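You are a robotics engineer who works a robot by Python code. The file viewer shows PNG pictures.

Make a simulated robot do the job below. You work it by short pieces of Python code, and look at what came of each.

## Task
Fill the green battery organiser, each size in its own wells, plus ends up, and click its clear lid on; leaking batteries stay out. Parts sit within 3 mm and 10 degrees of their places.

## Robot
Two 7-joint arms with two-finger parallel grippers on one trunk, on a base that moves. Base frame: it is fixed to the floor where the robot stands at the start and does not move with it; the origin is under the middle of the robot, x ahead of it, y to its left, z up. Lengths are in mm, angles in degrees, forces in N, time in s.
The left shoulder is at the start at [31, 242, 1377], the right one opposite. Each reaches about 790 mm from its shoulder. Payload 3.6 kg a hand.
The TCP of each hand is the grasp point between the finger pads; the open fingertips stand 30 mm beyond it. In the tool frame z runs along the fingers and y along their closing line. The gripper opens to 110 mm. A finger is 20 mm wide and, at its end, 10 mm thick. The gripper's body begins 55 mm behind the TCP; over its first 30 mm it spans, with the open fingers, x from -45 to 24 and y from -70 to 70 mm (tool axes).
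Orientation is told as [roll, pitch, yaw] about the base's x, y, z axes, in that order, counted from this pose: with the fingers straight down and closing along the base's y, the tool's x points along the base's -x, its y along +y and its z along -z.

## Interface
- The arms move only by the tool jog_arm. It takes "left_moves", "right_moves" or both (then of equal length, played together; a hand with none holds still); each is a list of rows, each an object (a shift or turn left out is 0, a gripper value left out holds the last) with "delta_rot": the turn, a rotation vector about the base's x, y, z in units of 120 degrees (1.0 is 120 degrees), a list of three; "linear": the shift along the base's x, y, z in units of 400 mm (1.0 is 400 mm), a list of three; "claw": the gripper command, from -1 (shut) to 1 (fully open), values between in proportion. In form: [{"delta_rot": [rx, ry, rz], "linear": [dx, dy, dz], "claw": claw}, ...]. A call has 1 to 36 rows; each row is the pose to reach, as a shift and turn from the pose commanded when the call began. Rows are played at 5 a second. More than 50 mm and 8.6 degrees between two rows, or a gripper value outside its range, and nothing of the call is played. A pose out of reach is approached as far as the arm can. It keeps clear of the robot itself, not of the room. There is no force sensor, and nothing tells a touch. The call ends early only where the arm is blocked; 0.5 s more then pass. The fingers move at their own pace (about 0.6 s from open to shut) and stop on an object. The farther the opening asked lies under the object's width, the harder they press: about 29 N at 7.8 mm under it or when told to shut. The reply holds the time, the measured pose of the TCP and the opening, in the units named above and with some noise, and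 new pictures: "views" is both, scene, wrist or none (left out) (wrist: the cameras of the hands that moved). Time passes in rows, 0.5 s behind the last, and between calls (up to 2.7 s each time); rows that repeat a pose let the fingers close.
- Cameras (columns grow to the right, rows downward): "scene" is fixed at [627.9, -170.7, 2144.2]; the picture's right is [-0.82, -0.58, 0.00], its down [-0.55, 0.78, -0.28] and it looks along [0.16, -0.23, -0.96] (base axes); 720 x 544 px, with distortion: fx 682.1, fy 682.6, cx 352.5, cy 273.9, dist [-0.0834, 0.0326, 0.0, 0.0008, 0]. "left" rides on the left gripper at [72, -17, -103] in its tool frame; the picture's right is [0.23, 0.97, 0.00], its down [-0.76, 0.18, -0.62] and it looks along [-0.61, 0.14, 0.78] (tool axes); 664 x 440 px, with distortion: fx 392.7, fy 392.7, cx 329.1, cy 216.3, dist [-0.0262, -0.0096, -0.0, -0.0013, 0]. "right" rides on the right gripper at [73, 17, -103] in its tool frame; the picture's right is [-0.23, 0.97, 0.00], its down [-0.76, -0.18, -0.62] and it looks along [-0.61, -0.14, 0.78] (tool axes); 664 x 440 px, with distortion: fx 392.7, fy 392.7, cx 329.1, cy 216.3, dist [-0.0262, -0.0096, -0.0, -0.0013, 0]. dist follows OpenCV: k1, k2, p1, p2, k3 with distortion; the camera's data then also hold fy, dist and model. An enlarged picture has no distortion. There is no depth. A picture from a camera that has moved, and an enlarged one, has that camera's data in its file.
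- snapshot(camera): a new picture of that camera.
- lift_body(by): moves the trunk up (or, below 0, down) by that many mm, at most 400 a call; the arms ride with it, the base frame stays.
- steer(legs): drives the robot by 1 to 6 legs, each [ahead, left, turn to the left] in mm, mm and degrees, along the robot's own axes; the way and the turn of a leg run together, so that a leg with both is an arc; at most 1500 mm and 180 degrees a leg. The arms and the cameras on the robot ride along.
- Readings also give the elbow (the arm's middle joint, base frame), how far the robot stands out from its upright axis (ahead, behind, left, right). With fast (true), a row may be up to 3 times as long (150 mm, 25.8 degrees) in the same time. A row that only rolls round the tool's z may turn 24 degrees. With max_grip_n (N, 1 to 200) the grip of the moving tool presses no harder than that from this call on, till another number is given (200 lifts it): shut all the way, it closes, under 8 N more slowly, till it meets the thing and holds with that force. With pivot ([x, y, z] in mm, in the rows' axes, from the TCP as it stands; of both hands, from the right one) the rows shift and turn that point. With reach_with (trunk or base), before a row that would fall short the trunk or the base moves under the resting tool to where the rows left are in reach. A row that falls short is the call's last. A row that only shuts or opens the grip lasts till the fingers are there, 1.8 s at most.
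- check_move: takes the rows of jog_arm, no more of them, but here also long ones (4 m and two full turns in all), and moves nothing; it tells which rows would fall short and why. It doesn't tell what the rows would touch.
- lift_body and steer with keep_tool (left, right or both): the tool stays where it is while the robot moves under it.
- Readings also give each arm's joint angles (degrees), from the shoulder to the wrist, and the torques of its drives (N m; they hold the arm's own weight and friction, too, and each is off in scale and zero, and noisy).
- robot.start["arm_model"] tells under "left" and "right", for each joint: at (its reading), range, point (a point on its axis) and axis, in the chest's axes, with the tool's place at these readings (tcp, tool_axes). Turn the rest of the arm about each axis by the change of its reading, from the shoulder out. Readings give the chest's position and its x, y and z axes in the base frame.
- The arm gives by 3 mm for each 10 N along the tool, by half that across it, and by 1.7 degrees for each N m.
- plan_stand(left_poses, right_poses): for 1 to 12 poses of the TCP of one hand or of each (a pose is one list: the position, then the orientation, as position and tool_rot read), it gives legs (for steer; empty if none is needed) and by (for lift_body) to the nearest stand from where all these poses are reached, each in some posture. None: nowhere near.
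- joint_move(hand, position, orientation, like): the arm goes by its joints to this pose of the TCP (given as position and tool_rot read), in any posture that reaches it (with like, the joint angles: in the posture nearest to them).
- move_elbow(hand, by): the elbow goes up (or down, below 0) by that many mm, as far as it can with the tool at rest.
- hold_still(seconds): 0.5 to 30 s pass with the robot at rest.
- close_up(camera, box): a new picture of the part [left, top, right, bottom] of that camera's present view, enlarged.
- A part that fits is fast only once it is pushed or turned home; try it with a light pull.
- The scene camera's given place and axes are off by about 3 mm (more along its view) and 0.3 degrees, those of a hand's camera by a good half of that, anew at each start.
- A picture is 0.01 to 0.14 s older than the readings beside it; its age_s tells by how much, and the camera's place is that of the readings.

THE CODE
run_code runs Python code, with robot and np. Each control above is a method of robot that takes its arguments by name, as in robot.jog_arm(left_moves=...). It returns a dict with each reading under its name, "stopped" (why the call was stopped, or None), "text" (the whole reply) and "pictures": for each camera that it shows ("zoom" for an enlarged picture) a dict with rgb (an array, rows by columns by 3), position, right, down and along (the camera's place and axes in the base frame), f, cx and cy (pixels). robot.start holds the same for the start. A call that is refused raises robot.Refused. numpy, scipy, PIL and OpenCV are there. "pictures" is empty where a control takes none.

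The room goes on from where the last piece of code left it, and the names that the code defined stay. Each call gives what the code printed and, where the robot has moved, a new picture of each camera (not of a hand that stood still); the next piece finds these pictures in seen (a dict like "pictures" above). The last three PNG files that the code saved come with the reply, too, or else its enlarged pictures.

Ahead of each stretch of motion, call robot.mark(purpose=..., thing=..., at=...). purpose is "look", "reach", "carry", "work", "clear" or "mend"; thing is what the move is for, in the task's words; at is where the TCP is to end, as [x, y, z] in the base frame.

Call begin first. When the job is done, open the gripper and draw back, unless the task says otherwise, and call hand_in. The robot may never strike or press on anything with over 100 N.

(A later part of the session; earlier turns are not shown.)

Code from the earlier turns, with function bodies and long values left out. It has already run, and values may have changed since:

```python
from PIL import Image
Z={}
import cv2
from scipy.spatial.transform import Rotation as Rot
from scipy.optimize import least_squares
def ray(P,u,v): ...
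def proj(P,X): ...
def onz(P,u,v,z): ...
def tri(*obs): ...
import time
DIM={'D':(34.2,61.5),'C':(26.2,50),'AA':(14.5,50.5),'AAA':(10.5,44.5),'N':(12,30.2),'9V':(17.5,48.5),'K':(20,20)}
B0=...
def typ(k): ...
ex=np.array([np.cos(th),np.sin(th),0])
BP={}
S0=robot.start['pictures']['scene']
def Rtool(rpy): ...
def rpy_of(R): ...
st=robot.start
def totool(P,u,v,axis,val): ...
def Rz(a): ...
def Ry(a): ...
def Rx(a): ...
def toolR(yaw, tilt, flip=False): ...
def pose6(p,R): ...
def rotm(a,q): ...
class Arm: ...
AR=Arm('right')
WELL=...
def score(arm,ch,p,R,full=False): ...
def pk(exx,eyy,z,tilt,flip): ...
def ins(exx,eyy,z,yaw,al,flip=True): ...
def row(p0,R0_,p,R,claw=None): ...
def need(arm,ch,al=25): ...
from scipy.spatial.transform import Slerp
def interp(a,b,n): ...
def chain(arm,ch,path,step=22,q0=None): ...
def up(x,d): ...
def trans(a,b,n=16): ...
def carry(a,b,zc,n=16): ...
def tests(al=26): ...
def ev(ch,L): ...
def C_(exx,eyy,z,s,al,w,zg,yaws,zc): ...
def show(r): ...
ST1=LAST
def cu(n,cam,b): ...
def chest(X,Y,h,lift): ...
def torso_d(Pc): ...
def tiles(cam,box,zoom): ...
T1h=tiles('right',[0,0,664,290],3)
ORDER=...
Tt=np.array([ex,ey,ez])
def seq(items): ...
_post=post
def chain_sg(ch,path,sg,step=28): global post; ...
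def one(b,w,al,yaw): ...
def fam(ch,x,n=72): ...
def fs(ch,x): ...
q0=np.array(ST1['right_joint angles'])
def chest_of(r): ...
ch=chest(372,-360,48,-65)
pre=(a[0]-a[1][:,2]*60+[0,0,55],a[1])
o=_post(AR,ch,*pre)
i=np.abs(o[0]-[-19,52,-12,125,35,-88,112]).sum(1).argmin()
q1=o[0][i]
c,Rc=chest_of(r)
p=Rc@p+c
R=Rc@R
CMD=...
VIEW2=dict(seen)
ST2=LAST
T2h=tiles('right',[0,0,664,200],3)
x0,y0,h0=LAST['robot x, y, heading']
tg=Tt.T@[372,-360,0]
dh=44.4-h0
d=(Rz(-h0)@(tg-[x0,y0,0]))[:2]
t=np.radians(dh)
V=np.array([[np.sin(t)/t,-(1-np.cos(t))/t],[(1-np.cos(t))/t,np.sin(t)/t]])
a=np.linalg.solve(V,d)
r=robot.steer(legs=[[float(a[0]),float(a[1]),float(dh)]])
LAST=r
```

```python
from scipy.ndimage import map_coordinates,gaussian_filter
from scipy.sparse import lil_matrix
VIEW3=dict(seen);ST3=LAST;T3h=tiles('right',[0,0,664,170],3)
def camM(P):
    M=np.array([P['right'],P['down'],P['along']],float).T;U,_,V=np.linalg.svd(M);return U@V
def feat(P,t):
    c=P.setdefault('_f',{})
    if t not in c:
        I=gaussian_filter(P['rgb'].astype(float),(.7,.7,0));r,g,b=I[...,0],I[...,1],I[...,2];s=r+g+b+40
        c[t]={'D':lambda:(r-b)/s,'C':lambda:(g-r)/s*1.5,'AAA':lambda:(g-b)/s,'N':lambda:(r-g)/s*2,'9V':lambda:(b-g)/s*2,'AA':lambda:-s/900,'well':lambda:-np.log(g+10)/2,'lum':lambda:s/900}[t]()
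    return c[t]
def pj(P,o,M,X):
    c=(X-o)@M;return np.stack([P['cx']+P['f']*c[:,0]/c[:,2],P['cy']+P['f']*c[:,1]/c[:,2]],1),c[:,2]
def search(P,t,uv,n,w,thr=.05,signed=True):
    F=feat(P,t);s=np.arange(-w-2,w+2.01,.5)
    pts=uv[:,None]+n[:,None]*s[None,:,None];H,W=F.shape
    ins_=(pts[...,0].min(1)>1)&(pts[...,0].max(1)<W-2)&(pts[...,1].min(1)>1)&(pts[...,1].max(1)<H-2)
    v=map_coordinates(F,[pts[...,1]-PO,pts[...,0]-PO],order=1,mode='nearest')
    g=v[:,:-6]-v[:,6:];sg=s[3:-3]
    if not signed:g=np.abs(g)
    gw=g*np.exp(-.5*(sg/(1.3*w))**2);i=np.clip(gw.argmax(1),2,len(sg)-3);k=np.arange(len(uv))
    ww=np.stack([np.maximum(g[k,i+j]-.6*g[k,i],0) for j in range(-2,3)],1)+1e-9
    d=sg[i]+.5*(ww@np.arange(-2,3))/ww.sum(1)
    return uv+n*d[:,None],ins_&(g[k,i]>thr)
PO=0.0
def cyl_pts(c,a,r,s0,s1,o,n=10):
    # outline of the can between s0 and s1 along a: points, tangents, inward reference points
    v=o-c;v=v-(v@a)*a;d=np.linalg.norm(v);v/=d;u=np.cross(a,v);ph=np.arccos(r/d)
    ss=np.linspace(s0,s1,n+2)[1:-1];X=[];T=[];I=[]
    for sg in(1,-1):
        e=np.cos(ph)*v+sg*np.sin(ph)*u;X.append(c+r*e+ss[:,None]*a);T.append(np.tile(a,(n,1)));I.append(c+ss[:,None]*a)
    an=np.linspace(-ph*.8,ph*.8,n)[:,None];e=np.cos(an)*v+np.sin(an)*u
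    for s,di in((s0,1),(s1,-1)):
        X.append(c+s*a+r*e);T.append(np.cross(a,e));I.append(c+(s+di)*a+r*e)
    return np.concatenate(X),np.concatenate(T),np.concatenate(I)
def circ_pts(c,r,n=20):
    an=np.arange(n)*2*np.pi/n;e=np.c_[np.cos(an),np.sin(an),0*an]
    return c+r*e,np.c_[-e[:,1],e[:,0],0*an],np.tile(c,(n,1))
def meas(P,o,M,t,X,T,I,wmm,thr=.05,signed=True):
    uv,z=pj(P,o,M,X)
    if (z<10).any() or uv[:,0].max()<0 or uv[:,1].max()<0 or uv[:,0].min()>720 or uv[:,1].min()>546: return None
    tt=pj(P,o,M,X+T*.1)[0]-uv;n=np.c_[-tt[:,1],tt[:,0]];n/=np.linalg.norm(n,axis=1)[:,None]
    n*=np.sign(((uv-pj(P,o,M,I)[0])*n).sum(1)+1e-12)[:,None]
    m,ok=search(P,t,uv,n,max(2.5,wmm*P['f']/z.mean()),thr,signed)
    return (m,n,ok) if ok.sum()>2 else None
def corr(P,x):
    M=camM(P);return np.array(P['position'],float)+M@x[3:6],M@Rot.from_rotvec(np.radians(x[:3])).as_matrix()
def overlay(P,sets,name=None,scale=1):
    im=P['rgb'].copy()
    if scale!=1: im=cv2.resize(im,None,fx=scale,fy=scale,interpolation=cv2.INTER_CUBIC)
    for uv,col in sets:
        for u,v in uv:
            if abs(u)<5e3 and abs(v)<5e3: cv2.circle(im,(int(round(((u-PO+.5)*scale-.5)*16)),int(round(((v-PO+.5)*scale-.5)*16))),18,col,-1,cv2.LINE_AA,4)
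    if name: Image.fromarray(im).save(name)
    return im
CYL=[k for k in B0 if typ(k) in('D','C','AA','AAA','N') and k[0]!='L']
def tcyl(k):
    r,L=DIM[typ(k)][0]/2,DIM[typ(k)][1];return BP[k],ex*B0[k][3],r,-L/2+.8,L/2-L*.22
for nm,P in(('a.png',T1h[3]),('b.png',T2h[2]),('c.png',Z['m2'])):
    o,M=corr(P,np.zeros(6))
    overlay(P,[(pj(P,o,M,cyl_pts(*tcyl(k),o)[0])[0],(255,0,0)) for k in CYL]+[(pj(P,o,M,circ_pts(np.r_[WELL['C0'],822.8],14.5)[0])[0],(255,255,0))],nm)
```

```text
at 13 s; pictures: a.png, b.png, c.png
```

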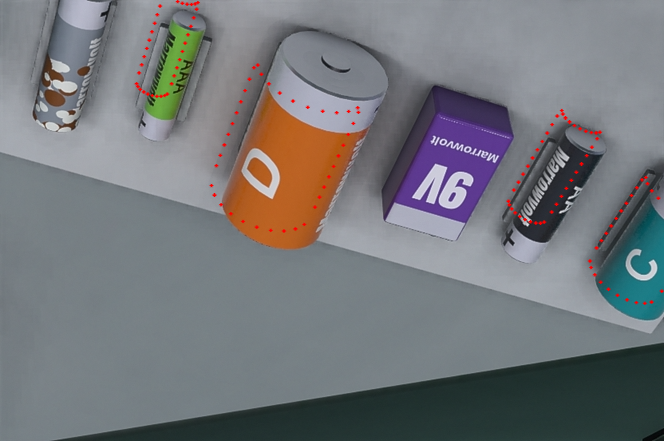

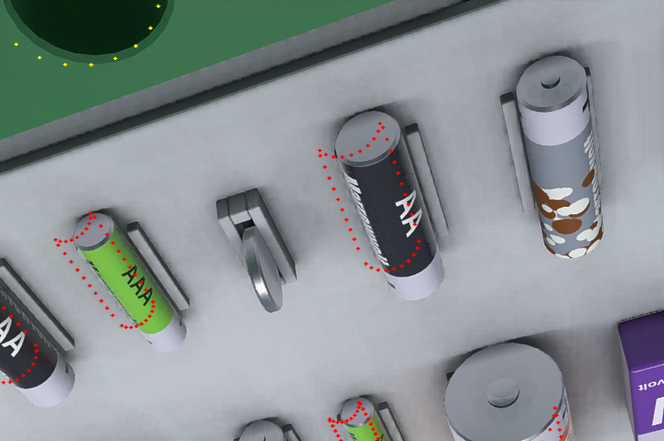

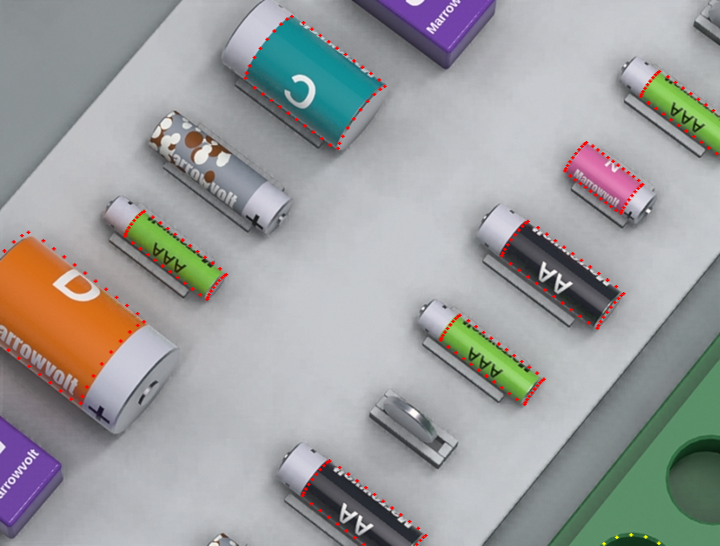

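```python
RW=['D0','D1','C0','C1']+['AA%d'%i for i in range(6)]+['AAA%d'%i for i in range(4)]+['N0','N1']
def wtyp(w): return w[:-1]
class Par:
    def __init__(s): s.ix={};s.x=np.zeros(0);s.x0=np.zeros(0);s.sg=np.zeros(0)
    def add(s,k,v,sg):
        v=np.atleast_1d(np.array(v,float));s.ix[k]=slice(len(s.x),len(s.x)+len(v));s.x=np.r_[s.x,v];s.x0=np.r_[s.x0,v];s.sg=np.r_[s.sg,np.broadcast_to(sg,v.shape)]
    def __getitem__(s,k): return s.x[s.ix[k]]
    def __setitem__(s,k,v): s.x[s.ix[k]]=v
G=Par()
G.add('scene',[0]*6,[.3,.3,.3,3,3,6]);G.add('mount',[0]*6,[.17,.17,.17,1.7,1.7,1.7])
G.add('zmat',801.5,5);G.add('ztop',822.8,5)
for k in CYL: G.add(k,[BP[k][0],BP[k][1],-3.8],[20,20,1.5])
for t in('D','C','AA','AAA','N'):
    G.add('t'+t,[DIM[t][0]/2,DIM[t][1]*.78-.8],[.3,3]);G.add('w'+t,DIM[t][0]/2+1.35,1)
for w in RW: G.add(w,WELL[w],20)
VIEWS=[]
def addview(name,pics,hand,bats=None,wells=None):
    if hand: G.add(name,[0]*6,[.1,.1,.1,.6,.6,.6])
    for P in pics: VIEWS.append(dict(P=P,name=name,hand=hand,bats=CYL if bats is None else bats,wells=RW if wells is None else wells))
addview('s0',[Z[n] for n in('m1','m2','m3','mat')],False,wells=[]);addview('s0',[Z[n] for n in('o1','o2','org')],False,bats=[])
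addview('v0',[Z['r1']],True,bats=[],wells=RW[4:])
addview('v1',T1h+[Z['h3'],Z['h4'],Z['h5']],True,bats=[k for k in CYL if k!='AAf'],wells=['D0'])
addview('v2',T2h,True,wells=['C0','C1']);addview('v3',T3h,True,wells=[])
def vcam(V):
    return corr(V['P'],G['mount']+G[V['name']] if V['hand'] else G['scene'])
def bat(k):
    t=typ(k);r,lc=G['t'+t];x,y,a=G[k];a=np.radians(a);L=DIM[t][1]
    return np.array([x,y,G['zmat'][0]+r]),np.array([np.cos(a),np.sin(a),0])*B0[k][3],r,-L/2+.8,-L/2+.8+lc
def objpts(k,o):
    if k in CYL: return cyl_pts(*bat(k),o)
    return circ_pts(np.r_[G[k],G['ztop']],G['w'+wtyp(k)][0])
def deps(V,k):
    return (['mount',V['name']] if V['hand'] else['scene'])+([k,'zmat','t'+typ(k)] if k in CYL else[k,'ztop','w'+wtyp(k)])
def collect(wh,ws):
    O=[]
    for V in VIEWS:
        o,M=vcam(V)
        for k in V['bats']+V['wells']:
            m=meas(V['P'],o,M,typ(k) if k in CYL else'well',*objpts(k,o),(wh if V['hand'] else ws)*(1 if k in CYL else .7),.05 if k in CYL else .04)
            if m: O.append((V,k,m))
    return O
def ores(V,k,m):
    o,M=vcam(V);uv,z=pj(V['P'],o,M,objpts(k,o)[0])
    return (((uv-m[0])*m[1]).sum(1)*z/V['P']['f'])[m[2]]
def solve(O,c,its=3,fixed=()):
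    for _ in range(its):
        n=len(G.x);A=np.diag(1/G.sg**2);b=(G.x0-G.x)/G.sg**2;al=[]
        for k in fixed: i=np.arange(n)[G.ix[k]];A[i,i]+=1e8
        for V,k,m in O:
            r=ores(V,k,m);al.append(r);idx=np.concatenate([np.arange(n)[G.ix[d]] for d in deps(V,k)]);J=np.zeros((len(r),len(idx)))
            for j,i in enumerate(idx):
                G.x[i]+=1e-3;J[:,j]=(ores(V,k,m)-r)/1e-3;G.x[i]-=1e-3
            w=1/(1+(r/c)**2)**2/.5**2
            A[np.ix_(idx,idx)]+=J.T@(w[:,None]*J);b[idx]-=J.T@(w*r)
        G.x+=np.linalg.solve(A,b)
    al=np.concatenate(al);return len(al),np.median(np.abs(al)),np.sqrt(np.diag(np.linalg.inv(A)))
t0=time.time()
for wh,ws,c in((6,1.5,6),(5,1.2,3),(3,1,1.5),(1.5,.8,.7),(.8,.6,.35),(.6,.6,.25)):
    n,md,SD=solve(collect(wh,ws),c,2,fixed=['tD','tC','tAA','tAAA','tN'] if c>1 else());print(n,md,time.time()-t0)
for k in G.ix: print(k,G[k],SD[G.ix[k]])
def vshow(V,name):
    o,M=vcam(V);return overlay(V['P'],[(pj(V['P'],o,M,objpts(k,o)[0])[0],(255,0,0)) for k in V['bats']+V['wells']],name)
for nm,P in(('a.png',T1h[3]),('b.png',T2h[2]),('c.png',Z['m2'])): vshow([V for V in VIEWS if V['P'] is P][0],nm)
```

```text
3552 0.4972270699285619 4.424757480621338
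3774 0.37558659330395716 6.101392984390259
3832 0.30411914456107886 7.937663793563843
3758 0.2058060561657783 9.618629455566406
3672 0.1597303929287192 11.425708770751953
3660 0.14129711437940087 13.44489598274231
scene [-0.02 -0.18  0.03 -0.41  0.08 -0.76] [0.11 0.11 0.1  2.44 2.48 2.34]
mount [ 0.11  0.04 -0.04  0.25 -0.81 -0.02] [0.07 0.08 0.07 1.21 1.09 1.02]
zmat [801.64] [1.54]
ztop [816.85] [1.55]
Da [ 887.57 -717.81   -3.38] [1.05 1.58 0.38]
AAa [ 890.55 -671.77   -3.56] [1.08 1.51 0.4 ]
Ca [ 895.55 -588.44   -3.45] [0.98 1.37 0.37]
AAAa [ 899.97 -516.44   -3.57] [0.97 1.29 0.37]
Db [ 903.32 -472.74   -3.15] [1.01 1.24 0.27]
AAb [ 907.83 -385.47   -3.24] [0.97 1.19 0.41]
Cb [ 910.75 -343.86   -3.24] [1.02 1.17 0.33]
AAc [ 786.73 -718.57   -3.47] [1.02 1.56 0.42]
AAAb [ 791.03 -652.14   -3.6 ] [0.98 1.44 0.37]
Na [ 793.3  -616.82   -3.58] [0.97 1.39 0.45]
AAd [ 795.1  -581.01   -2.41] [0.94 1.33 0.38]
AAAc [ 797.56 -546.03   -3.41] [0.92 1.29 0.31]
AAe [ 801.53 -478.69   -2.98] [0.9  1.21 0.42]
AAAd [ 806.27 -406.24   -3.51] [0.9  1.16 0.33]
Nb [ 808.26 -372.11   -3.6 ] [0.91 1.14 0.52]
AAf [ 810.95 -334.44   -3.43] [0.94 1.13 0.46]
tD [16.64 46.74] [0.07 0.18]
wD [18.08] [0.08]
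tC [12.7 37.4] [0.05 0.15]
wC [13.96] [0.08]
tAA [ 7.04 38.35] [0.04 0.12]
wAA [7.89] [0.04]
tAAA [ 4.84 33.22] [0.03 0.11]
wAAA [5.79] [0.05]
tN [ 5.73 21.93] [0.04 0.12]
wN [6.58] [0.06]
D0 [ 720.01 -415.46] [0.9  1.16]
D1 [ 717.09 -464.27] [0.91 1.2 ]
C0 [ 714.32 -509.11] [0.92 1.25]
C1 [ 711.86 -549.81] [0.93 1.29]
AA0 [ 672.13 -409.85] [0.91 1.16]
AA1 [ 669.43 -453.23] [0.92 1.19]
AA2 [ 666.92 -496.71] [0.93 1.23]
AA3 [ 664.16 -540.09] [0.94 1.28]
AA4 [ 661.56 -583.49] [0.96 1.34]
AA5 [ 658.9  -626.91] [0.98 1.4 ]
AAA0 [ 629.45 -401.76] [0.93 1.15]
AAA1 [ 627.47 -433.85] [0.93 1.18]
AAA2 [ 625.55 -466.07] [0.94 1.2 ]
AAA3 [ 623.55 -498.16] [0.94 1.24]
N0 [ 621.59 -530.28] [0.95 1.27]
N1 [ 619.62 -562.42] [0.97 1.31]
v0 [-0.04  0.09 -0.01  0.27  0.05 -0.36] [0.07 0.08 0.07 0.56 0.55 0.55]
v1 [ 0.08  0.03 -0.12 -0.07 -0.52  0.24] [0.08 0.07 0.07 0.48 0.51 0.48]
v2 [-0.01 -0.07  0.16  0.02  0.61  0.07] [0.07 0.07 0.06 0.43 0.45 0.41]
v3 [ 0.01 -0.04 -0.04 -0.19 -0.24  0.05] [0.09 0.08 0.06 0.45 0.45 0.45]
at 13 s; pictures: a.png, b.png, c.png
```

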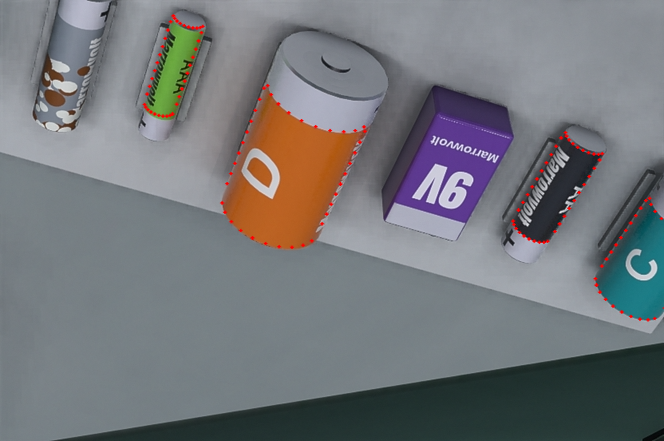

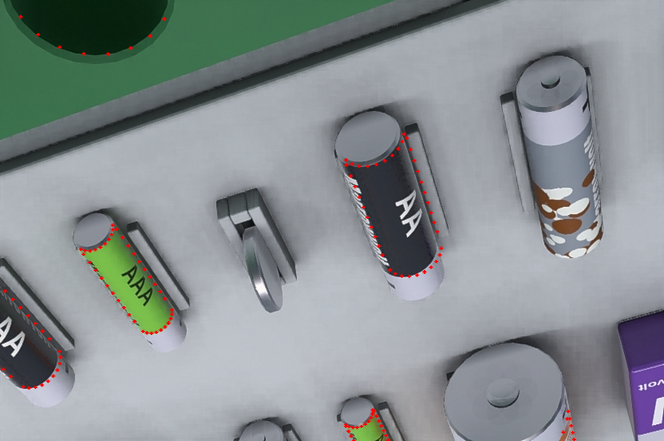

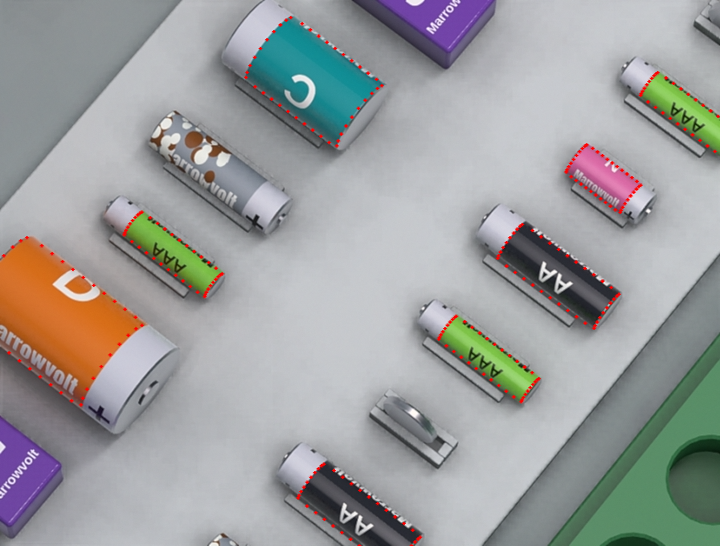

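```python
def fix(P,x):
    o,M=corr(P,x);Q={k:v for k,v in P.items()};Q.update(position=o,right=M[:,0],down=M[:,1],along=M[:,2]);return Q
def FS(n): return fix(Z[n] if isinstance(n,str) else n,G['scene'])
zm=G['zmat'][0]
for k,n,pts in(('9Vb','m3',[(283,25),(381,104),(336,158),(242,81)]),('9Va','m1',[(133,269),(238,348),(191,408),(82,327)])):
    c=np.array([Tt@onz(FS(n),u,v,zm+17.3) for u,v in pts]);print(k,c.round(1).tolist(),c.mean(0))
for k in CYL: print(k,(Tt@np.r_[G[k][:2],0])[:2],end=';')
print()
for w in RW: print(w,(Tt@np.r_[G[w],0])[:2],end=';')
ims=[]
for P in(T1h[1],T1h[3],T1h[0]):
    pass
def crop(P,X,half,zoomto=330):
    u,v=pj(P,np.array(P['position']),camM(P),np.atleast_2d(X))[0][0];z=(X-P['position'])@P['along'];h=half*P['f']/z;s=zoomto/(2*h)
    A=np.array([[s,0,zoomto/2-s*u],[0,s,zoomto/2-s*v]]);Q=dict(P);Q.pop('_f',None)
    Q.update(rgb=cv2.warpAffine(P['rgb'],A,(zoomto,zoomto),flags=cv2.INTER_CUBIC),f=P['f']*s,cx=s*P['cx']+A[0,2],cy=s*P['cy']+A[1,2]);return Q
def gam(im,g=.6): return (255*(im/255.)**g).astype(np.uint8)
row1=[crop(FS('o1'),np.r_[G[w],818],17) for w in('C1','AA4','N1')]
row2=[crop(FS('o2'),np.r_[G[w],818],h) for w,h in(('D0',22),('AA0',17),('AAA0',17))]
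Image.fromarray(gam(np.vstack([np.hstack([q['rgb'] for q in r_]) for r_ in(row1,row2)]))).save('a.png')
```

```text
9Vb [[951.0, -379.3, 818.9], [905.6, -378.7, 818.9], [905.4, -353.7, 818.9], [949.0, -354.4, 818.9]] [ 927.77 -366.52  818.94]
9Va [[941.4, -590.6, 818.9], [897.7, -590.3, 818.9], [896.8, -564.3, 818.9], [941.8, -564.2, 818.9]] [ 919.43 -577.34  818.94]
Da [ 930.89 -660.66];AAa [ 930.97 -614.53];Ca [ 930.74 -531.05];AAAa [ 930.62 -458.91];Db [ 931.22 -415.09];AAb [ 930.25 -327.71];Cb [ 930.54 -286.  ];AAc [ 830.3  -667.75];AAAb [ 830.42 -601.18];Na [ 830.47 -565.8 ];AAd [ 830.01 -529.94];AAAc [ 830.27 -494.88];AAe [ 830.   -427.42];AAAd [ 830.19 -354.81];Nb [ 830.03 -320.62];AAf [ 830.35 -282.86];
D0 [ 744.68 -369.43];D1 [ 744.83 -418.32];C0 [ 744.87 -463.25];C1 [ 744.98 -504.02];AA0 [ 696.54 -366.84];AA1 [ 696.57 -410.31];AA2 [ 696.79 -453.85];AA3 [ 696.76 -497.32];AA4 [ 696.89 -540.8 ];AA5 [ 696.96 -584.3 ];AAA0 [ 653.43 -361.45];AAA1 [ 653.48 -393.6 ];AAA2 [ 653.58 -425.87];AAA3 [ 653.6  -458.03];N0 [ 653.66 -490.2 ];N1 [ 653.71 -522.4 ];
at 13 s; pictures: a.png
```

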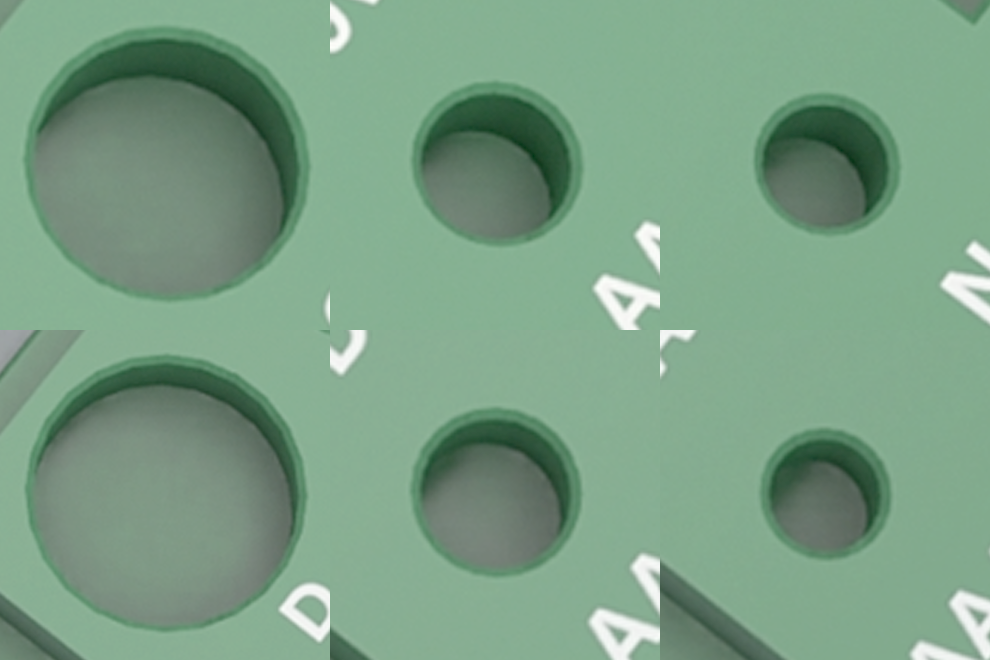

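```python
from scipy.interpolate import CubicSpline
from scipy.ndimage import gaussian_filter1d
YAW=-3.5
def fkv(Q):
    Q=np.radians(np.atleast_2d(Q));n=len(Q);R=np.tile(np.eye(3),(n,1,1));t=np.zeros((n,3));pts=[]
    for i in range(7):
        pts.append(R@AR.pt[i]+t);Ri=rotm(AR.ax[i],Q[:,i]-AR.at[i]);t=t+np.einsum('nij,nj->ni',R,AR.pt[i]-Ri@AR.pt[i]);R=R@Ri
    return R@AR.tcp+t,R@AR.T,np.stack(pts,1)
CH=chest_of(LAST)
def fkw(Q):
    p,R,pts=fkv(Q);return p@CH[1].T+CH[0],CH[1]@R,pts@CH[1].T+CH[0]
PLACED={}   # well -> battery
ONMAT=set(B0)
BC={k:np.r_[G[k][:2],0] for k in CYL}
BC['9Va']=Tt.T@[919.4,-577.3,0];BC['9Vb']=Tt.T@[927.8,-366.5,0]
for k in('L1','L2','Ka','Kb'): BC[k]=np.r_[BP[k][:2]+[4.2,3.8],0]
WC={w:np.r_[G[w],0] for w in RW}
for w in('9V0','9V1','K0','K1'): WC[w]=np.r_[np.array(WELL[w])+[3.7,1.9],0]
ZB=803.0;ZT=818.0;ZM=801.6
def boxes(skip=None):
    Bx=[[585,1200,-1500,800,700,801],[615,775,-622,-338,790,ZT],[1125,1300,-1500,800,700,1600],[845,1135,-205,-30,790,895],[1000,1120,-700,-520,790,830]]
    for k in ONMAT:
        if k==skip: continue
        c=Tt@BC[k];d,L=DIM[typ(k)];w={'9V':13.3,'K':5}.get(typ(k),d/2);Bx.append([c[0]-L/2,c[0]+L/2,c[1]-w,c[1]+w,790,ZM+d])
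    for w,k in PLACED.items():
        c=Tt@WC[w];d,L=DIM[typ(k)];wy={'9V':13.3}.get(typ(k),d/2);Bx.append([c[0]-d/2,c[0]+d/2,c[1]-wy,c[1]+wy,790,ZB+L])
    return np.array(Bx,float)
def gpts(op,extra=None):
    P=[]
    for sy in(1,-1):
        for x in(-10,10):
            for z,t in((30,10),(17,10),(4,15),(-18,15),(-40,15)):
                P+=[[x,sy*op/2,z],[x,sy*(op/2+t),z]]
    for x in(-45,24):
        for y in np.linspace(-70,70,9): P+=[[x,y,-55],[x,y,-85]]
    for d in np.array(np.meshgrid([-1,1],[-1,1],[-1,1])).reshape(3,-1).T: P.append(np.array([78,18,-110])+d*18)
    for a in np.arange(8)*np.pi/4: P+=[[48*np.cos(a),48*np.sin(a),-130],[55*np.cos(a),55*np.sin(a),-200]]
    P=np.array(P,float)
    return P if extra is None else np.vstack([P,extra])
def clear(p,R,P,Bx):
    X=(np.einsum('nij,mj->nmi',R,P)+p[:,None])@Tt.T
    c=(Bx[:,::2]+Bx[:,1::2])/2;h=(Bx[:,1::2]-Bx[:,::2])/2
    q=np.abs(X[:,:,None]-c)-h
    return (np.linalg.norm(np.maximum(q,0),axis=-1)+np.minimum(q.max(-1),0)).min(-1)
def qscore(Q):
    mg=np.minimum(Q-AR.rng[:,0],AR.rng[:,1]-Q)
    return (np.maximum(0,28-mg)**2).sum(-1)+np.maximum(0,Q[...,5]+45)**2+np.maximum(0,Q[...,1]-65)**2+np.maximum(0,np.abs(Q[...,2])-80)**2
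def ikbest(p,R,near=None,wn=.02):
    o=AR.ik(CH[1].T@(p-CH[0]),CH[1].T@R,180)
    if o is None: return None
    Q,El,mg,W=o;c=qscore(Q)+np.maximum(0,110-torso_d(El))**2*.2
    if near is not None: c=c+wn*((Q-near)**2).sum(1)
    return Q[c.argmin()]
def jpath(A,Bp,qa,P,Bx,margin=18,N=9):
    qb=ikbest(*Bp,qa);Q0=qa+(qb-qa)*np.linspace(0,1,N+1)[:,None]
    K=3;Bs=np.sin(np.pi*np.linspace(0,1,N+1)[:,None]*np.arange(1,K+1))
    def res(x):
        Q=Q0+Bs@x.reshape(K,7);p,R,pts=fkw(Q);g=p+R[:,:,2]*25
        d=clear(p[1:-1],R[1:-1],P,Bx).min(1);mg=np.minimum(Q-AR.rng[:,0],AR.rng[:,1]-Q)
        dr=np.degrees(np.linalg.norm(Rot.from_matrix(R[1:]@np.swapaxes(R[:-1],1,2)).as_rotvec(),axis=1))
        return np.r_[np.diff(Q,axis=0).ravel()*.5,np.diff(g,axis=0).ravel()*.45,dr*.8,np.maximum(0,margin-d)*6,np.maximum(0,16-mg[1:-1]).ravel()*2,np.maximum(0,Q[1:-1,5]+35),np.maximum(0,Q[1:-1,1]-72)]
    x=least_squares(res,np.zeros(K*7),max_nfev=25,diff_step=None,x_scale=10).x
    t=np.linspace(0,1,41);Q=qa+(qb-qa)*t[:,None]+np.sin(np.pi*t[:,None]*np.arange(1,K+1))@x.reshape(K,7)
    p,R,_=fkw(Q)
    p=p+(A[0]-p[0])*(1-t[:,None])+(Bp[0]-p[-1])*t[:,None]
    ra=Rot.from_matrix(A[1]@R[0].T).as_rotvec();rb=Rot.from_matrix(Bp[1]@R[-1].T).as_rotvec()
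    R=Rot.from_rotvec(ra*(1-t[:,None])+rb*t[:,None]).as_matrix()@R
    return list(zip(p,R)),Q
def timed(path,v=42,w=7.8,v0=14,v1=10,sm=1.0):
    # resample a dense path into rows, easing in and out
    p=np.array([x[0] for x in path]);R=Rot.from_matrix([x[1] for x in path])
    da=np.degrees((R[1:]*R[:-1].inv()).magnitude());dp=np.linalg.norm(np.diff(p,axis=0),axis=1)
    ds=np.maximum(np.maximum(dp/v,da/w),1e-6);s=np.r_[0,np.cumsum(ds)];S=s[-1]
    u=np.linspace(0,S,400);sp=np.minimum(1,np.minimum(np.sqrt((v0/v)**2*.5+.55*u),np.sqrt((v1/v)**2*.5+.45*(S-u))))
    T=np.r_[0,np.cumsum(np.diff(u)/((sp[1:]+sp[:-1])/2))];n=max(1,int(np.ceil(T[-1])))
    tt=np.linspace(0,T[-1],n*8+1);ss=np.clip(np.interp(tt,T,u),0,S)
    P=np.stack([np.interp(ss,s,p[:,i]) for i in range(3)],1)
    if sm>0 and n>2:
        m=len(P)-1;E=np.vstack([2*P[0]-P[:0:-1],P,2*P[-1]-P[-2::-1]]);P=gaussian_filter1d(E,sm*4,axis=0)[m:2*m+1]
    Rs=Slerp(s,R)(ss[8::8]).as_matrix()
    return list(zip(P[8::8],Rs))
def line(a,b,n=6): return interp(a,b,n)
def mkrows(poses,claws=None,frm=None):
    p0,R0_=frm or CMD
    return [row(p0,R0_,p,R,None if claws is None or claws[i] is None else claws[i]/55-1) for i,(p,R) in enumerate(poses)]
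LOG=[]
def play(poses,claws=None,**kw):
    global CMD,LAST
    r=robot.jog_arm(right_moves=mkrows(poses,claws),**kw);LAST=r
    p,R=poses[-1];e=np.array(r['right_position'])-p;er=np.degrees(Rot.from_matrix(Rtool(r['right_tool_rot'])@R.T).as_rotvec())
    CMD=[np.array(p),R];LOG.append((p,R,r))
    print(len(poses),'rows t',r['clock'],'stop',r['stopped'],'err',e,er,'open',r['right_opening'],'q',np.round(r['right_joint angles']),'chest z',r['chest position'][2])
    if r['stopped'] or 'short' in r['text']: print(r['text'][:600])
    return r
def chk(poses):
    k=max(1,int(np.ceil(len(poses)/36)));ps=poses[::-1][::k][::-1]
    return robot.check_move(right_moves=mkrows(ps))['text']
LCAN={'D':60,'C':48.8,'AA':49.5,'AAA':43.6,'N':29.4,'9V':44.7}
RAD={'D':16.7,'C':12.8,'AA':7.1,'AAA':5.1,'N':5.85,'9V':8.65}
def grasp(k,al,sK,nK):
    # returns tool pose, and the cell's bottom centre and axis in the tool frame
    t=typ(k);s=B0[k][3];a=Rz(YAW)@[s,0,0];c=BC[k]+[0,0,ZM+RAD[t]]
    bot=c-a*(DIM[t][1]/2 if t!='9V' else LCAN[t]/2)
    R=toolR(YAW,-al*s,s>0);K=bot+a*(LCAN[t]+sK);K[2]=ZM+nK
    p=K-R@[10,0,30];return (p,R),R.T@(bot-p),R.T@a
def insertion(w,al,yaw,b,z):
    R=toolR(YAW+yaw,90-al,True);return (WC[w]+[0,0,z]-R@b,R)
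def cellpts(k,b,a):
    t=typ(k);r=RAD[t];u=np.array([0,1.,0]);v=np.cross(a,u);ru=13.3 if t=='9V' else r
    return np.array([b+a*s+u*ru*i+v*r*j for s in(0,LCAN[t]/2,LCAN[t]) for i,j in((.8,.8),(.8,-.8),(-.8,.8),(-.8,-.8))])
def upz(x,d): return (x[0]+[0,0,d],x[1])
def carrypath(k,g,b,a,hov,q,lift=35,over=18):
    P=gpts(2*RAD[typ(k)],cellpts(k,b,a));Bx=boxes(k);A=upz(g,lift);qa=ikbest(*A,q,5)
    mid,Q=jpath(A,upz(hov,over),qa,P,Bx)
    ps=timed([g]+line(g,A)[:-1]+mid+line(mid[-1],hov))
    d=clear(np.array([x[0] for x in ps]),np.array([x[1] for x in ps]),P,Bx).min(1)
    print('carry rows',len(ps),'clear',d.round(0),'q end',Q[-1].round(0),'min margin',np.minimum(Q-AR.rng[:,0],AR.rng[:,1]-Q).min(0).round(0))
    return ps,Q
CMD=[np.array(LAST['right_position']),Rtool(LAST['right_tool_rot'])]
g,b,a=grasp('Db',30,-11,6);pre=upz(g,38);print(g[0],b,a)
ap=timed([tuple(CMD)]+line(tuple(CMD),pre))
hov=insertion('D0',30,80,b,ZT+5)
t0=time.time();ps,Q=carrypath('Db',g,b,a,hov,np.array(LAST['right_joint angles']));print(time.time()-t0)
print(np.array([Tt@x[0] for x in ps]).round(0))
print(chk(ap+[g]+ps+[upz(hov,-19)]))
```

```text
[ 878.77 -471.24  838.58] [-37.79   0.    45.23] [ 0.87  0.   -0.5 ]
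carry rows 21 clear [10. 22. 28. 30. 30. 30. 30. 31. 22. 21. 18. 17. 18. 20. 19. 18. 19. 21. 22. 16.  5.] q end [-43.   3.  26. 120.  99. -61. 114.] min margin [ 23.  26. 121.  19.  65.  75.  53.]
1.5561916828155518
[[ 907. -415.  854.]
 [ 904. -415.  871.]
 [ 897. -413.  876.]
 [ 888. -412.  879.]
 [ 878. -410.  882.]
 [ 869. -409.  885.]
 [ 859. -407.  888.]
 [ 849. -406.  891.]
 [ 839. -404.  893.]
 [ 829. -402.  895.]
 [ 819. -401.  896.]
 [ 810. -400.  898.]
 [ 800. -398.  899.]
 [ 791. -397.  899.]
 [ 781. -396.  899.]
 [ 770. -394.  899.]
 [ 760. -392.  898.]
 [ 751. -391.  897.]
 [ 744. -390.  896.]
 [ 741. -389.  889.]
 [ 741. -389.  878.]]
every row is in reach
at 13 s; pictures: scene
```

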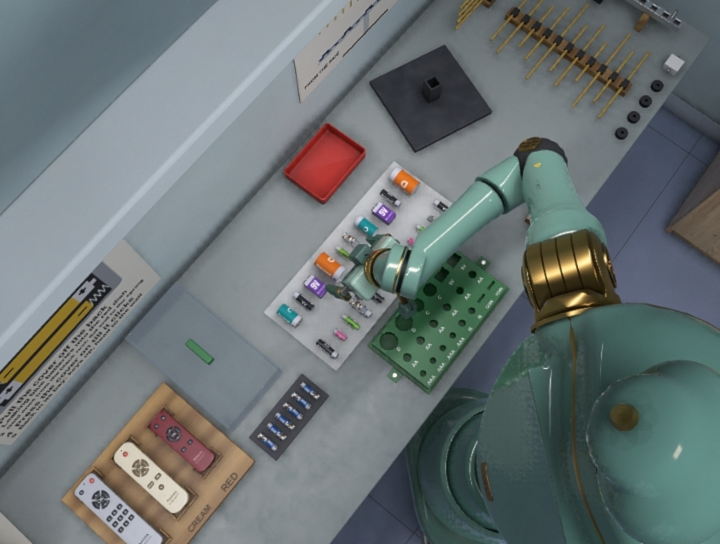

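```python
robot.mark(purpose='reach',thing='D battery',at=g[0].tolist())
r=play(ap,list(np.linspace(110,42,len(ap)+1)[1:]))
def grab(name,hz=2.2,sbox=None,sz=5.5):
    H=tiles('right',[0,0,664,290],hz);S=tiles('scene',sbox,sz) if sbox is not None else []
    GR[name]=dict(H=H,S=S,r=LAST,cmd=tuple(CMD),full=robot.snapshot(camera='right')['pictures']['right']);return H,S
GR={}
def sbox(X,h=30):
    u,v=proj(S0,X)[0];return [u-h,v-h,u+h,v+h]
H,S=grab('v4',sbox=sbox(g[0]))
cu('t','right',[200,0,480,200])
Image.fromarray(S[0]['rgb']).save('a.png');Image.fromarray(Z['t']['rgb']).save('b.png')
```

```text
5 rows t 15.0 stop None err [ 0.53  0.74 -0.98] [-0.18 -0.09 -0.2 ] open 42.0 q [-18.  47. -10. 117.  35. -90. 106.] chest z 1312.8
at 15 s; pictures: scene, right, a.png, b.png
```

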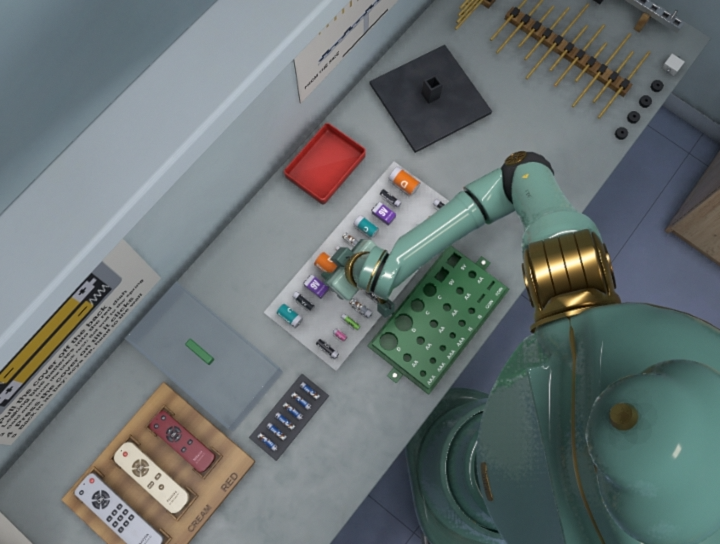

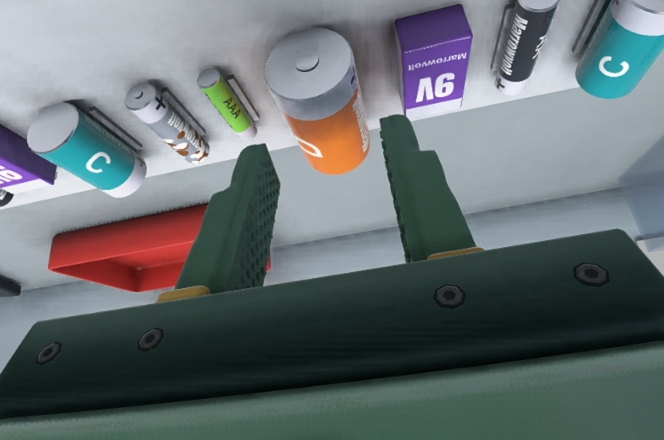

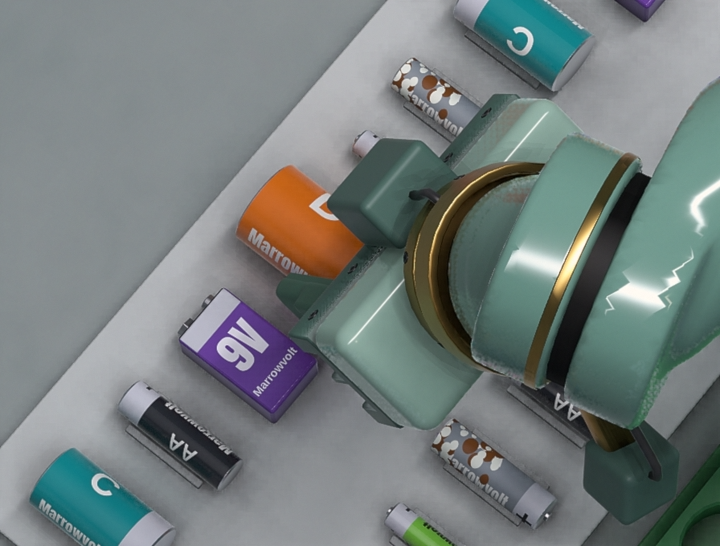

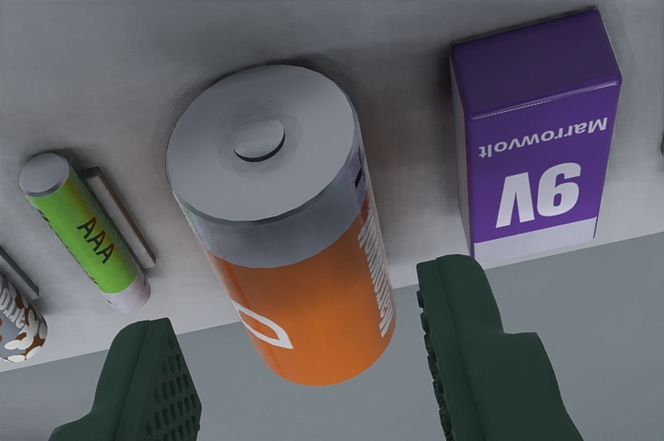

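```python
addview('v4',H,True,wells=[],bats=['Db','AAAa','Ca','AAb','Cb'])
def refit(sched=((2,.8,1),(.8,.6,.35),(.6,.6,.25))):
    global SD
    for wh,ws,c in sched: n,md,SD=solve(collect(wh,ws),c,2)
    print(n,md)
refit()
for k in('scene','mount','zmat','ztop','Db','v4','tD','tC','tAAA'): print(k,G[k],SD[G.ix[k]])
def boxlines(x,y,z):
    L=[];s=np.linspace(0,1,15)[:,None]
    C=np.array([[a,b,c] for a in x for b in y for c in z],float)
    for i in range(8):
        for j in range(i):
            if (C[i]!=C[j]).sum()==1:L.append(C[i]+(C[j]-C[i])*s)
    return np.vstack(L)
def tooldraw(P,pose,sets,name,scale=1):
    overlay(P,[(proj(P,X@pose[1].T+pose[0]),c) for X,c in sets],name,scale)
def rd(r): return np.array(r['right_position']),Rtool(r['right_tool_rot'])
sets=[(boxlines((-45,-20),(-15,15),(-70,-100)),(255,0,0)),(boxlines((-24,24),(-70,70),(-55,-70)),(255,255,0))]
tooldraw(FS(S[0]),rd(LAST),sets,'a.png');tooldraw(FS('g'),rd(st),sets,'b.png')
def fingers(op):
    return [(boxlines((-10,10),(s*op/2,s*(op/2+10)),(5,30)),(255,0,0)) for s in(1,-1)]
tooldraw(fix(Z['t'],G['mount']),rd(LAST),fingers(42),'c.png')
```

```text
4278 0.11800120522997141
scene [-0.03 -0.26 -0.12  0.03  0.04 -2.15] [0.1  0.1  0.09 2.31 2.32 2.09]
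mount [ 0.05  0.04  0.03  0.79 -1.35 -0.14] [0.07 0.08 0.06 1.17 1.07 0.98]
zmat [801.56] [1.46]
ztop [816.33] [1.47]
Db [ 904.14 -471.78   -3.33] [0.91 1.18 0.19]
v4 [ 0.06 -0.01 -0.04 -0.18 -0.82 -0.22] [0.08 0.07 0.05 0.4  0.39 0.41]
tD [16.72 47.  ] [0.06 0.15]
tC [12.73 37.54] [0.05 0.12]
tAAA [ 4.81 33.34] [0.03 0.09]
at 15 s; pictures: a.png, b.png, c.png
```

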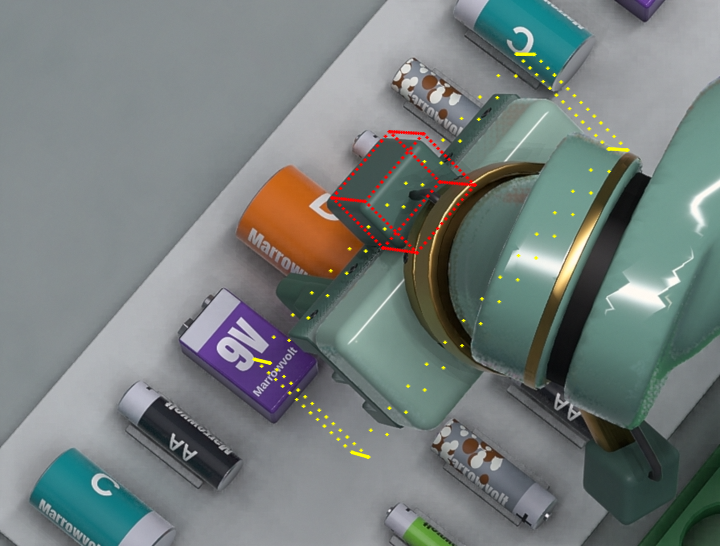

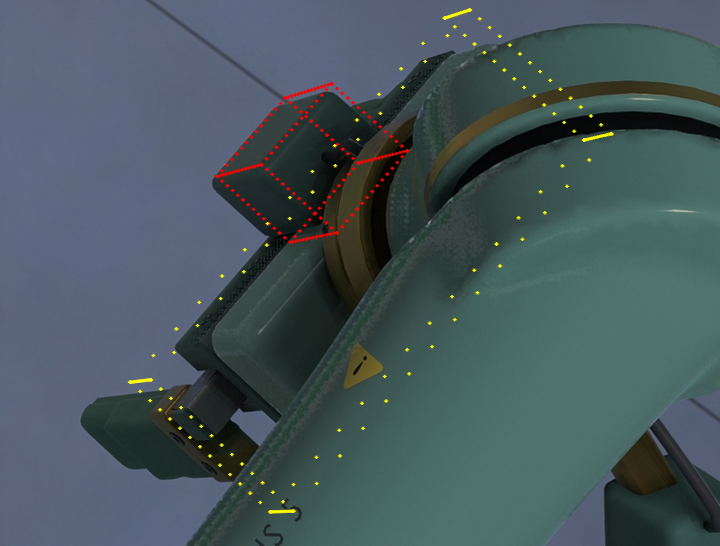

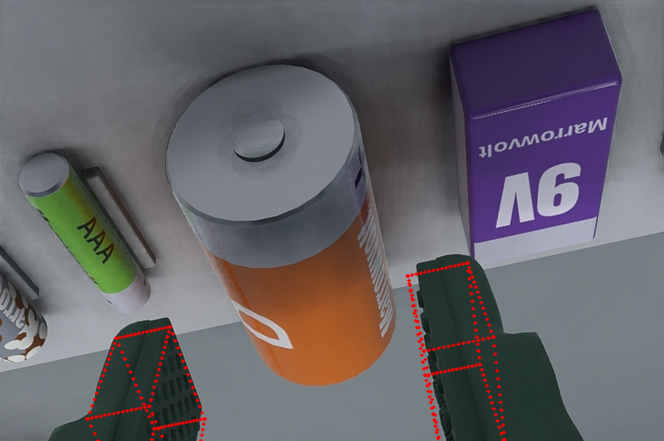

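```python
for nm,r_,P in(('v0',st,Z['r1']),('v1',ST1,T1h[0]),('v2',ST2,T2h[0]),('v3',ST3,T3h[0]),('v4',LAST,H[0])):
    p,R=rd(r_);M=R.T@camM(P);print(nm,R.T@(P['position']-p),np.degrees(Rot.from_matrix(M).as_rotvec()))
p,R=CMD;P=H[0];print('cmd',R.T@(P['position']-p),np.degrees(Rot.from_matrix(R.T@camM(P)).as_rotvec()))
for nm,r_ in(('v0',st),('v1',ST1),('v2',ST2),('v3',ST3),('v4',LAST)):
    c,Rc=chest_of(r_);p,R,_=AR.fk(r_['right_joint angles']);print(nm,Rc@p+c-r_['right_position'])
cu('t1','right',[225,130,305,200]);cu('t2','right',[365,100,455,170])
for n in('t1','t2'): Image.fromarray(gam(Z[n]['rgb'],.55)).save(n+'.png')
```

```text
v0 [  73.45   15.71 -103.  ] [-27.25 -34.52  98.77]
v1 [  71.45   15.93 -104.27] [-27.34 -34.53  98.61]
v2 [  76.31   16.63 -102.94] [-27.51 -34.54  98.74]
v3 [  75.21   18.18 -102.6 ] [-27.55 -34.72  98.72]
v4 [  73.6    17.72 -103.53] [-27.28 -34.49  98.8 ]
cmd [  73.83   19.05 -102.23] [-27.17 -34.79  98.77]
v0 [ 0.15 -1.44 -0.31]
v1 [0.38 0.15 0.88]
v2 [-0.81 -0.59 -0.12]
v3 [-1.5   1.34  0.53]
v4 [-0.89  0.52  0.09]
at 15 s; pictures: t1.png, t2.png
```

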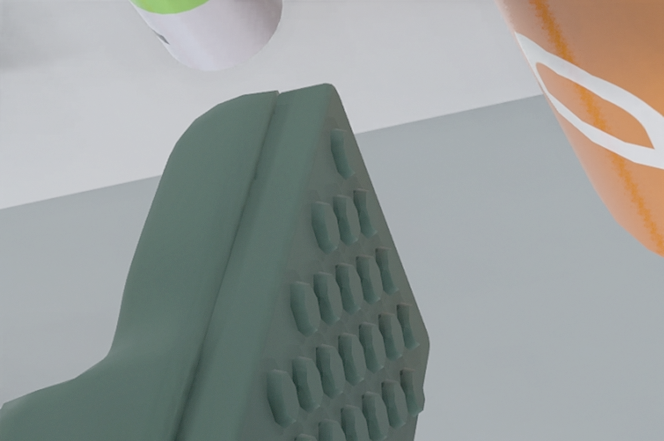

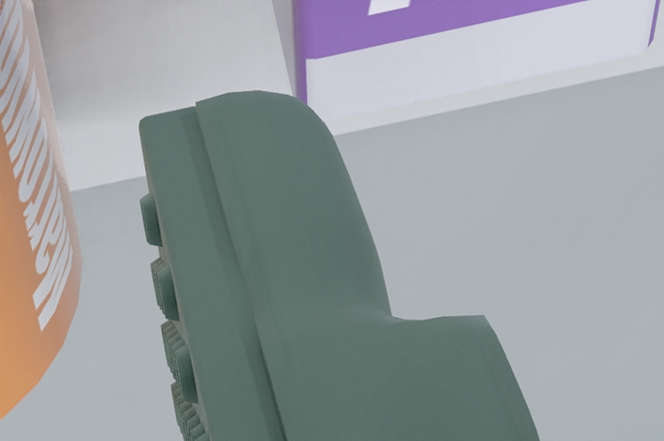

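```python
print(VIEW2['right']['position'],T2h[0]['position'],VIEW3['right']['position'],T3h[0]['position'],seen['right']['position'],H[0]['position'])
print('cmd',CMD[0],rpy_of(CMD[1]))
for i in range(3):
    r=robot.hold_still(seconds=0.5);P=robot.snapshot(camera='right')['pictures']['right'];p,R=rd(r)
    c,Rc=chest_of(r);pf,Rf,_=AR.fk(r['right_joint angles'])
    print(r['clock'],p,r['right_tool_rot'],P['position'],R.T@(P['position']-p),np.degrees(Rot.from_matrix(R.T@camM(P)).as_rotvec()),r['right_joint angles'],c,r['robot x, y, heading'])
```

```text
[ 586.8 -442.5  999.9] [ 586.8 -442.5  999.9] [ 725.7 -447.8 1001.6] [ 725.7 -447.8 1001.6] [ 765.1 -445.2  928.2] [ 765.1 -445.2  928.2]
cmd [ 878.77 -471.24  876.58] [  0.  -30.   -3.5]
15.5 [ 879.3 -470.5  875.7] [-0.2, -30.1, -3.6] [ 765.1 -445.3  928.3] [  73.59   17.62 -103.52] [-27.28 -34.48  98.81] [-17.5, 47.1, -9.5, 116.8, 35.3, -90.2, 106.1] [ 365.1 -367.7 1312.8] [348.4, -383.7, 44.6]
16.0 [ 879.3 -470.6  875.7] [-0.2, -30.1, -3.6] [ 765.1 -445.3  928.3] [  73.6    17.72 -103.53] [-27.28 -34.48  98.8 ] [-17.5, 47.1, -9.5, 116.8, 35.3, -90.2, 106.1] [ 365.1 -367.7 1312.8] [348.4, -383.7, 44.6]
16.5 [ 879.3 -470.5  875.7] [-0.2, -30.1, -3.6] [ 765.1 -445.3  928.3] [  73.59   17.62 -103.52] [-27.28 -34.48  98.8 ] [-17.5, 47.1, -9.5, 116.8, 35.3, -90.2, 106.1] [ 365.1 -367.7 1312.8] [348.4, -383.7, 44.6]
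at 17 s; pictures: scene
```

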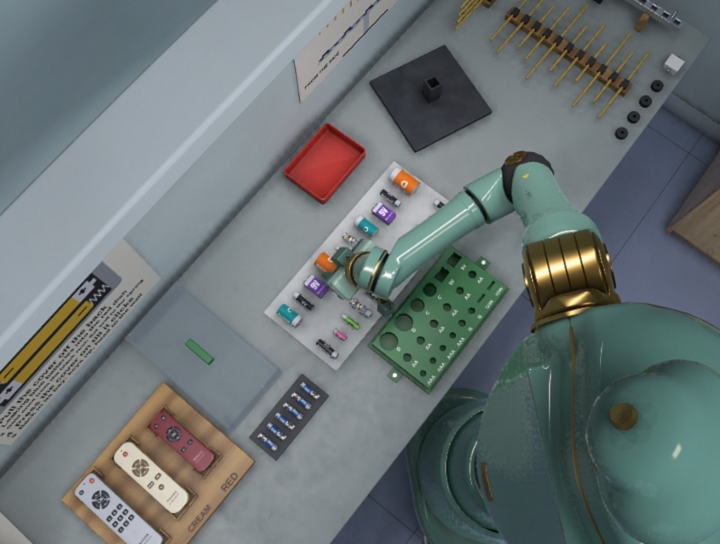

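```python
M0=Rot.from_rotvec(np.radians([-27.36,-34.55,98.73])).as_matrix();O0=np.array([73.6,17,-103.2])
print(M0.T)
obs=[('t1',42,-1,'a',331,85),('f1',110.1,-1,'a',437,28),('t1',42,-1,'s',278,92),('f1',110.1,-1,'s',415,30),('t1',42,-1,'b',430,348),('f1',110.1,-1,'b',481,115),
 ('t2',42,1,'a',141,119),('f2',110.1,1,'a',240,47),('t2',42,1,'s',197,101),('f2',110.1,1,'s',260,40),('f2',110.1,1,'b',240,143)]
def fres(x):
    o=O0+x[:3];M=M0@Rot.from_rotvec(np.radians(x[3:6])).as_matrix();xa,ya,xs,ys,za=x[6:];out=[]
    for n,op,s,k,u,v in obs:
        X={'a':[xa,s*(op/2+ya),za],'b':[-xa,s*(op/2+ya),za],'s':[xs,s*(op/2+ys),30]}[k]
        out+=list((pj(Z[n],o,M,np.array([X]))[0][0]-[u,v])/(3 if n[0]=='t' else 1.5))
    return np.r_[out,x[:3]/2,(x[3:6]-G['mount'][:3])/.15,(xs-9.7)/.4,(za-29.7)/.3,(xa-9.3)/1]
s=least_squares(fres,np.r_[np.zeros(6),9.3,.5,9.7,3.5,29.7]);print(s.x,s.fun,np.sqrt(np.diag(np.linalg.inv(s.jac.T@s.jac))))
OC=O0+s.x[:3];MC=M0@Rot.from_rotvec(np.radians(s.x[3:6])).as_matrix();print(OC,M0.T@s.x[:3])
def toolcam(P): 
    Q=dict(P);Q.update(position=OC,right=MC[:,0],down=MC[:,1],along=MC[:,2]);return Q
I3=(np.zeros(3),np.eye(3))
tooldraw(toolcam(Z['t']),I3,fingers(42),'a.png')
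tooldraw(toolcam(st['pictures']['right']),I3,fingers(110),'b.png',2)
```

```text
[[-0.23  0.97  0.  ]
 [-0.76 -0.18 -0.62]
 [-0.61 -0.14  0.78]]
[-0.66  0.75 -0.12  0.05  0.04  0.03  9.63  0.82  9.89  4.25 29.76] [ 0.44 -0.01 -1.52  0.1  -0.19 -0.41  0.74  0.03 -0.33 -1.17  0.7   0.95 -0.06  0.68 -0.13 -0.63  0.48  0.48 -0.07 -0.23 -0.17  0.3  -0.33  0.37
 -0.06  0.01 -0.01 -0.01  0.49  0.21  0.33] [0.45 0.39 0.56 0.15 0.13 0.08 0.1  0.16 0.18 0.18 0.27]
[  72.94   17.75 -103.32] [0.88 0.44 0.2 ]
at 17 s; pictures: a.png, b.png
```

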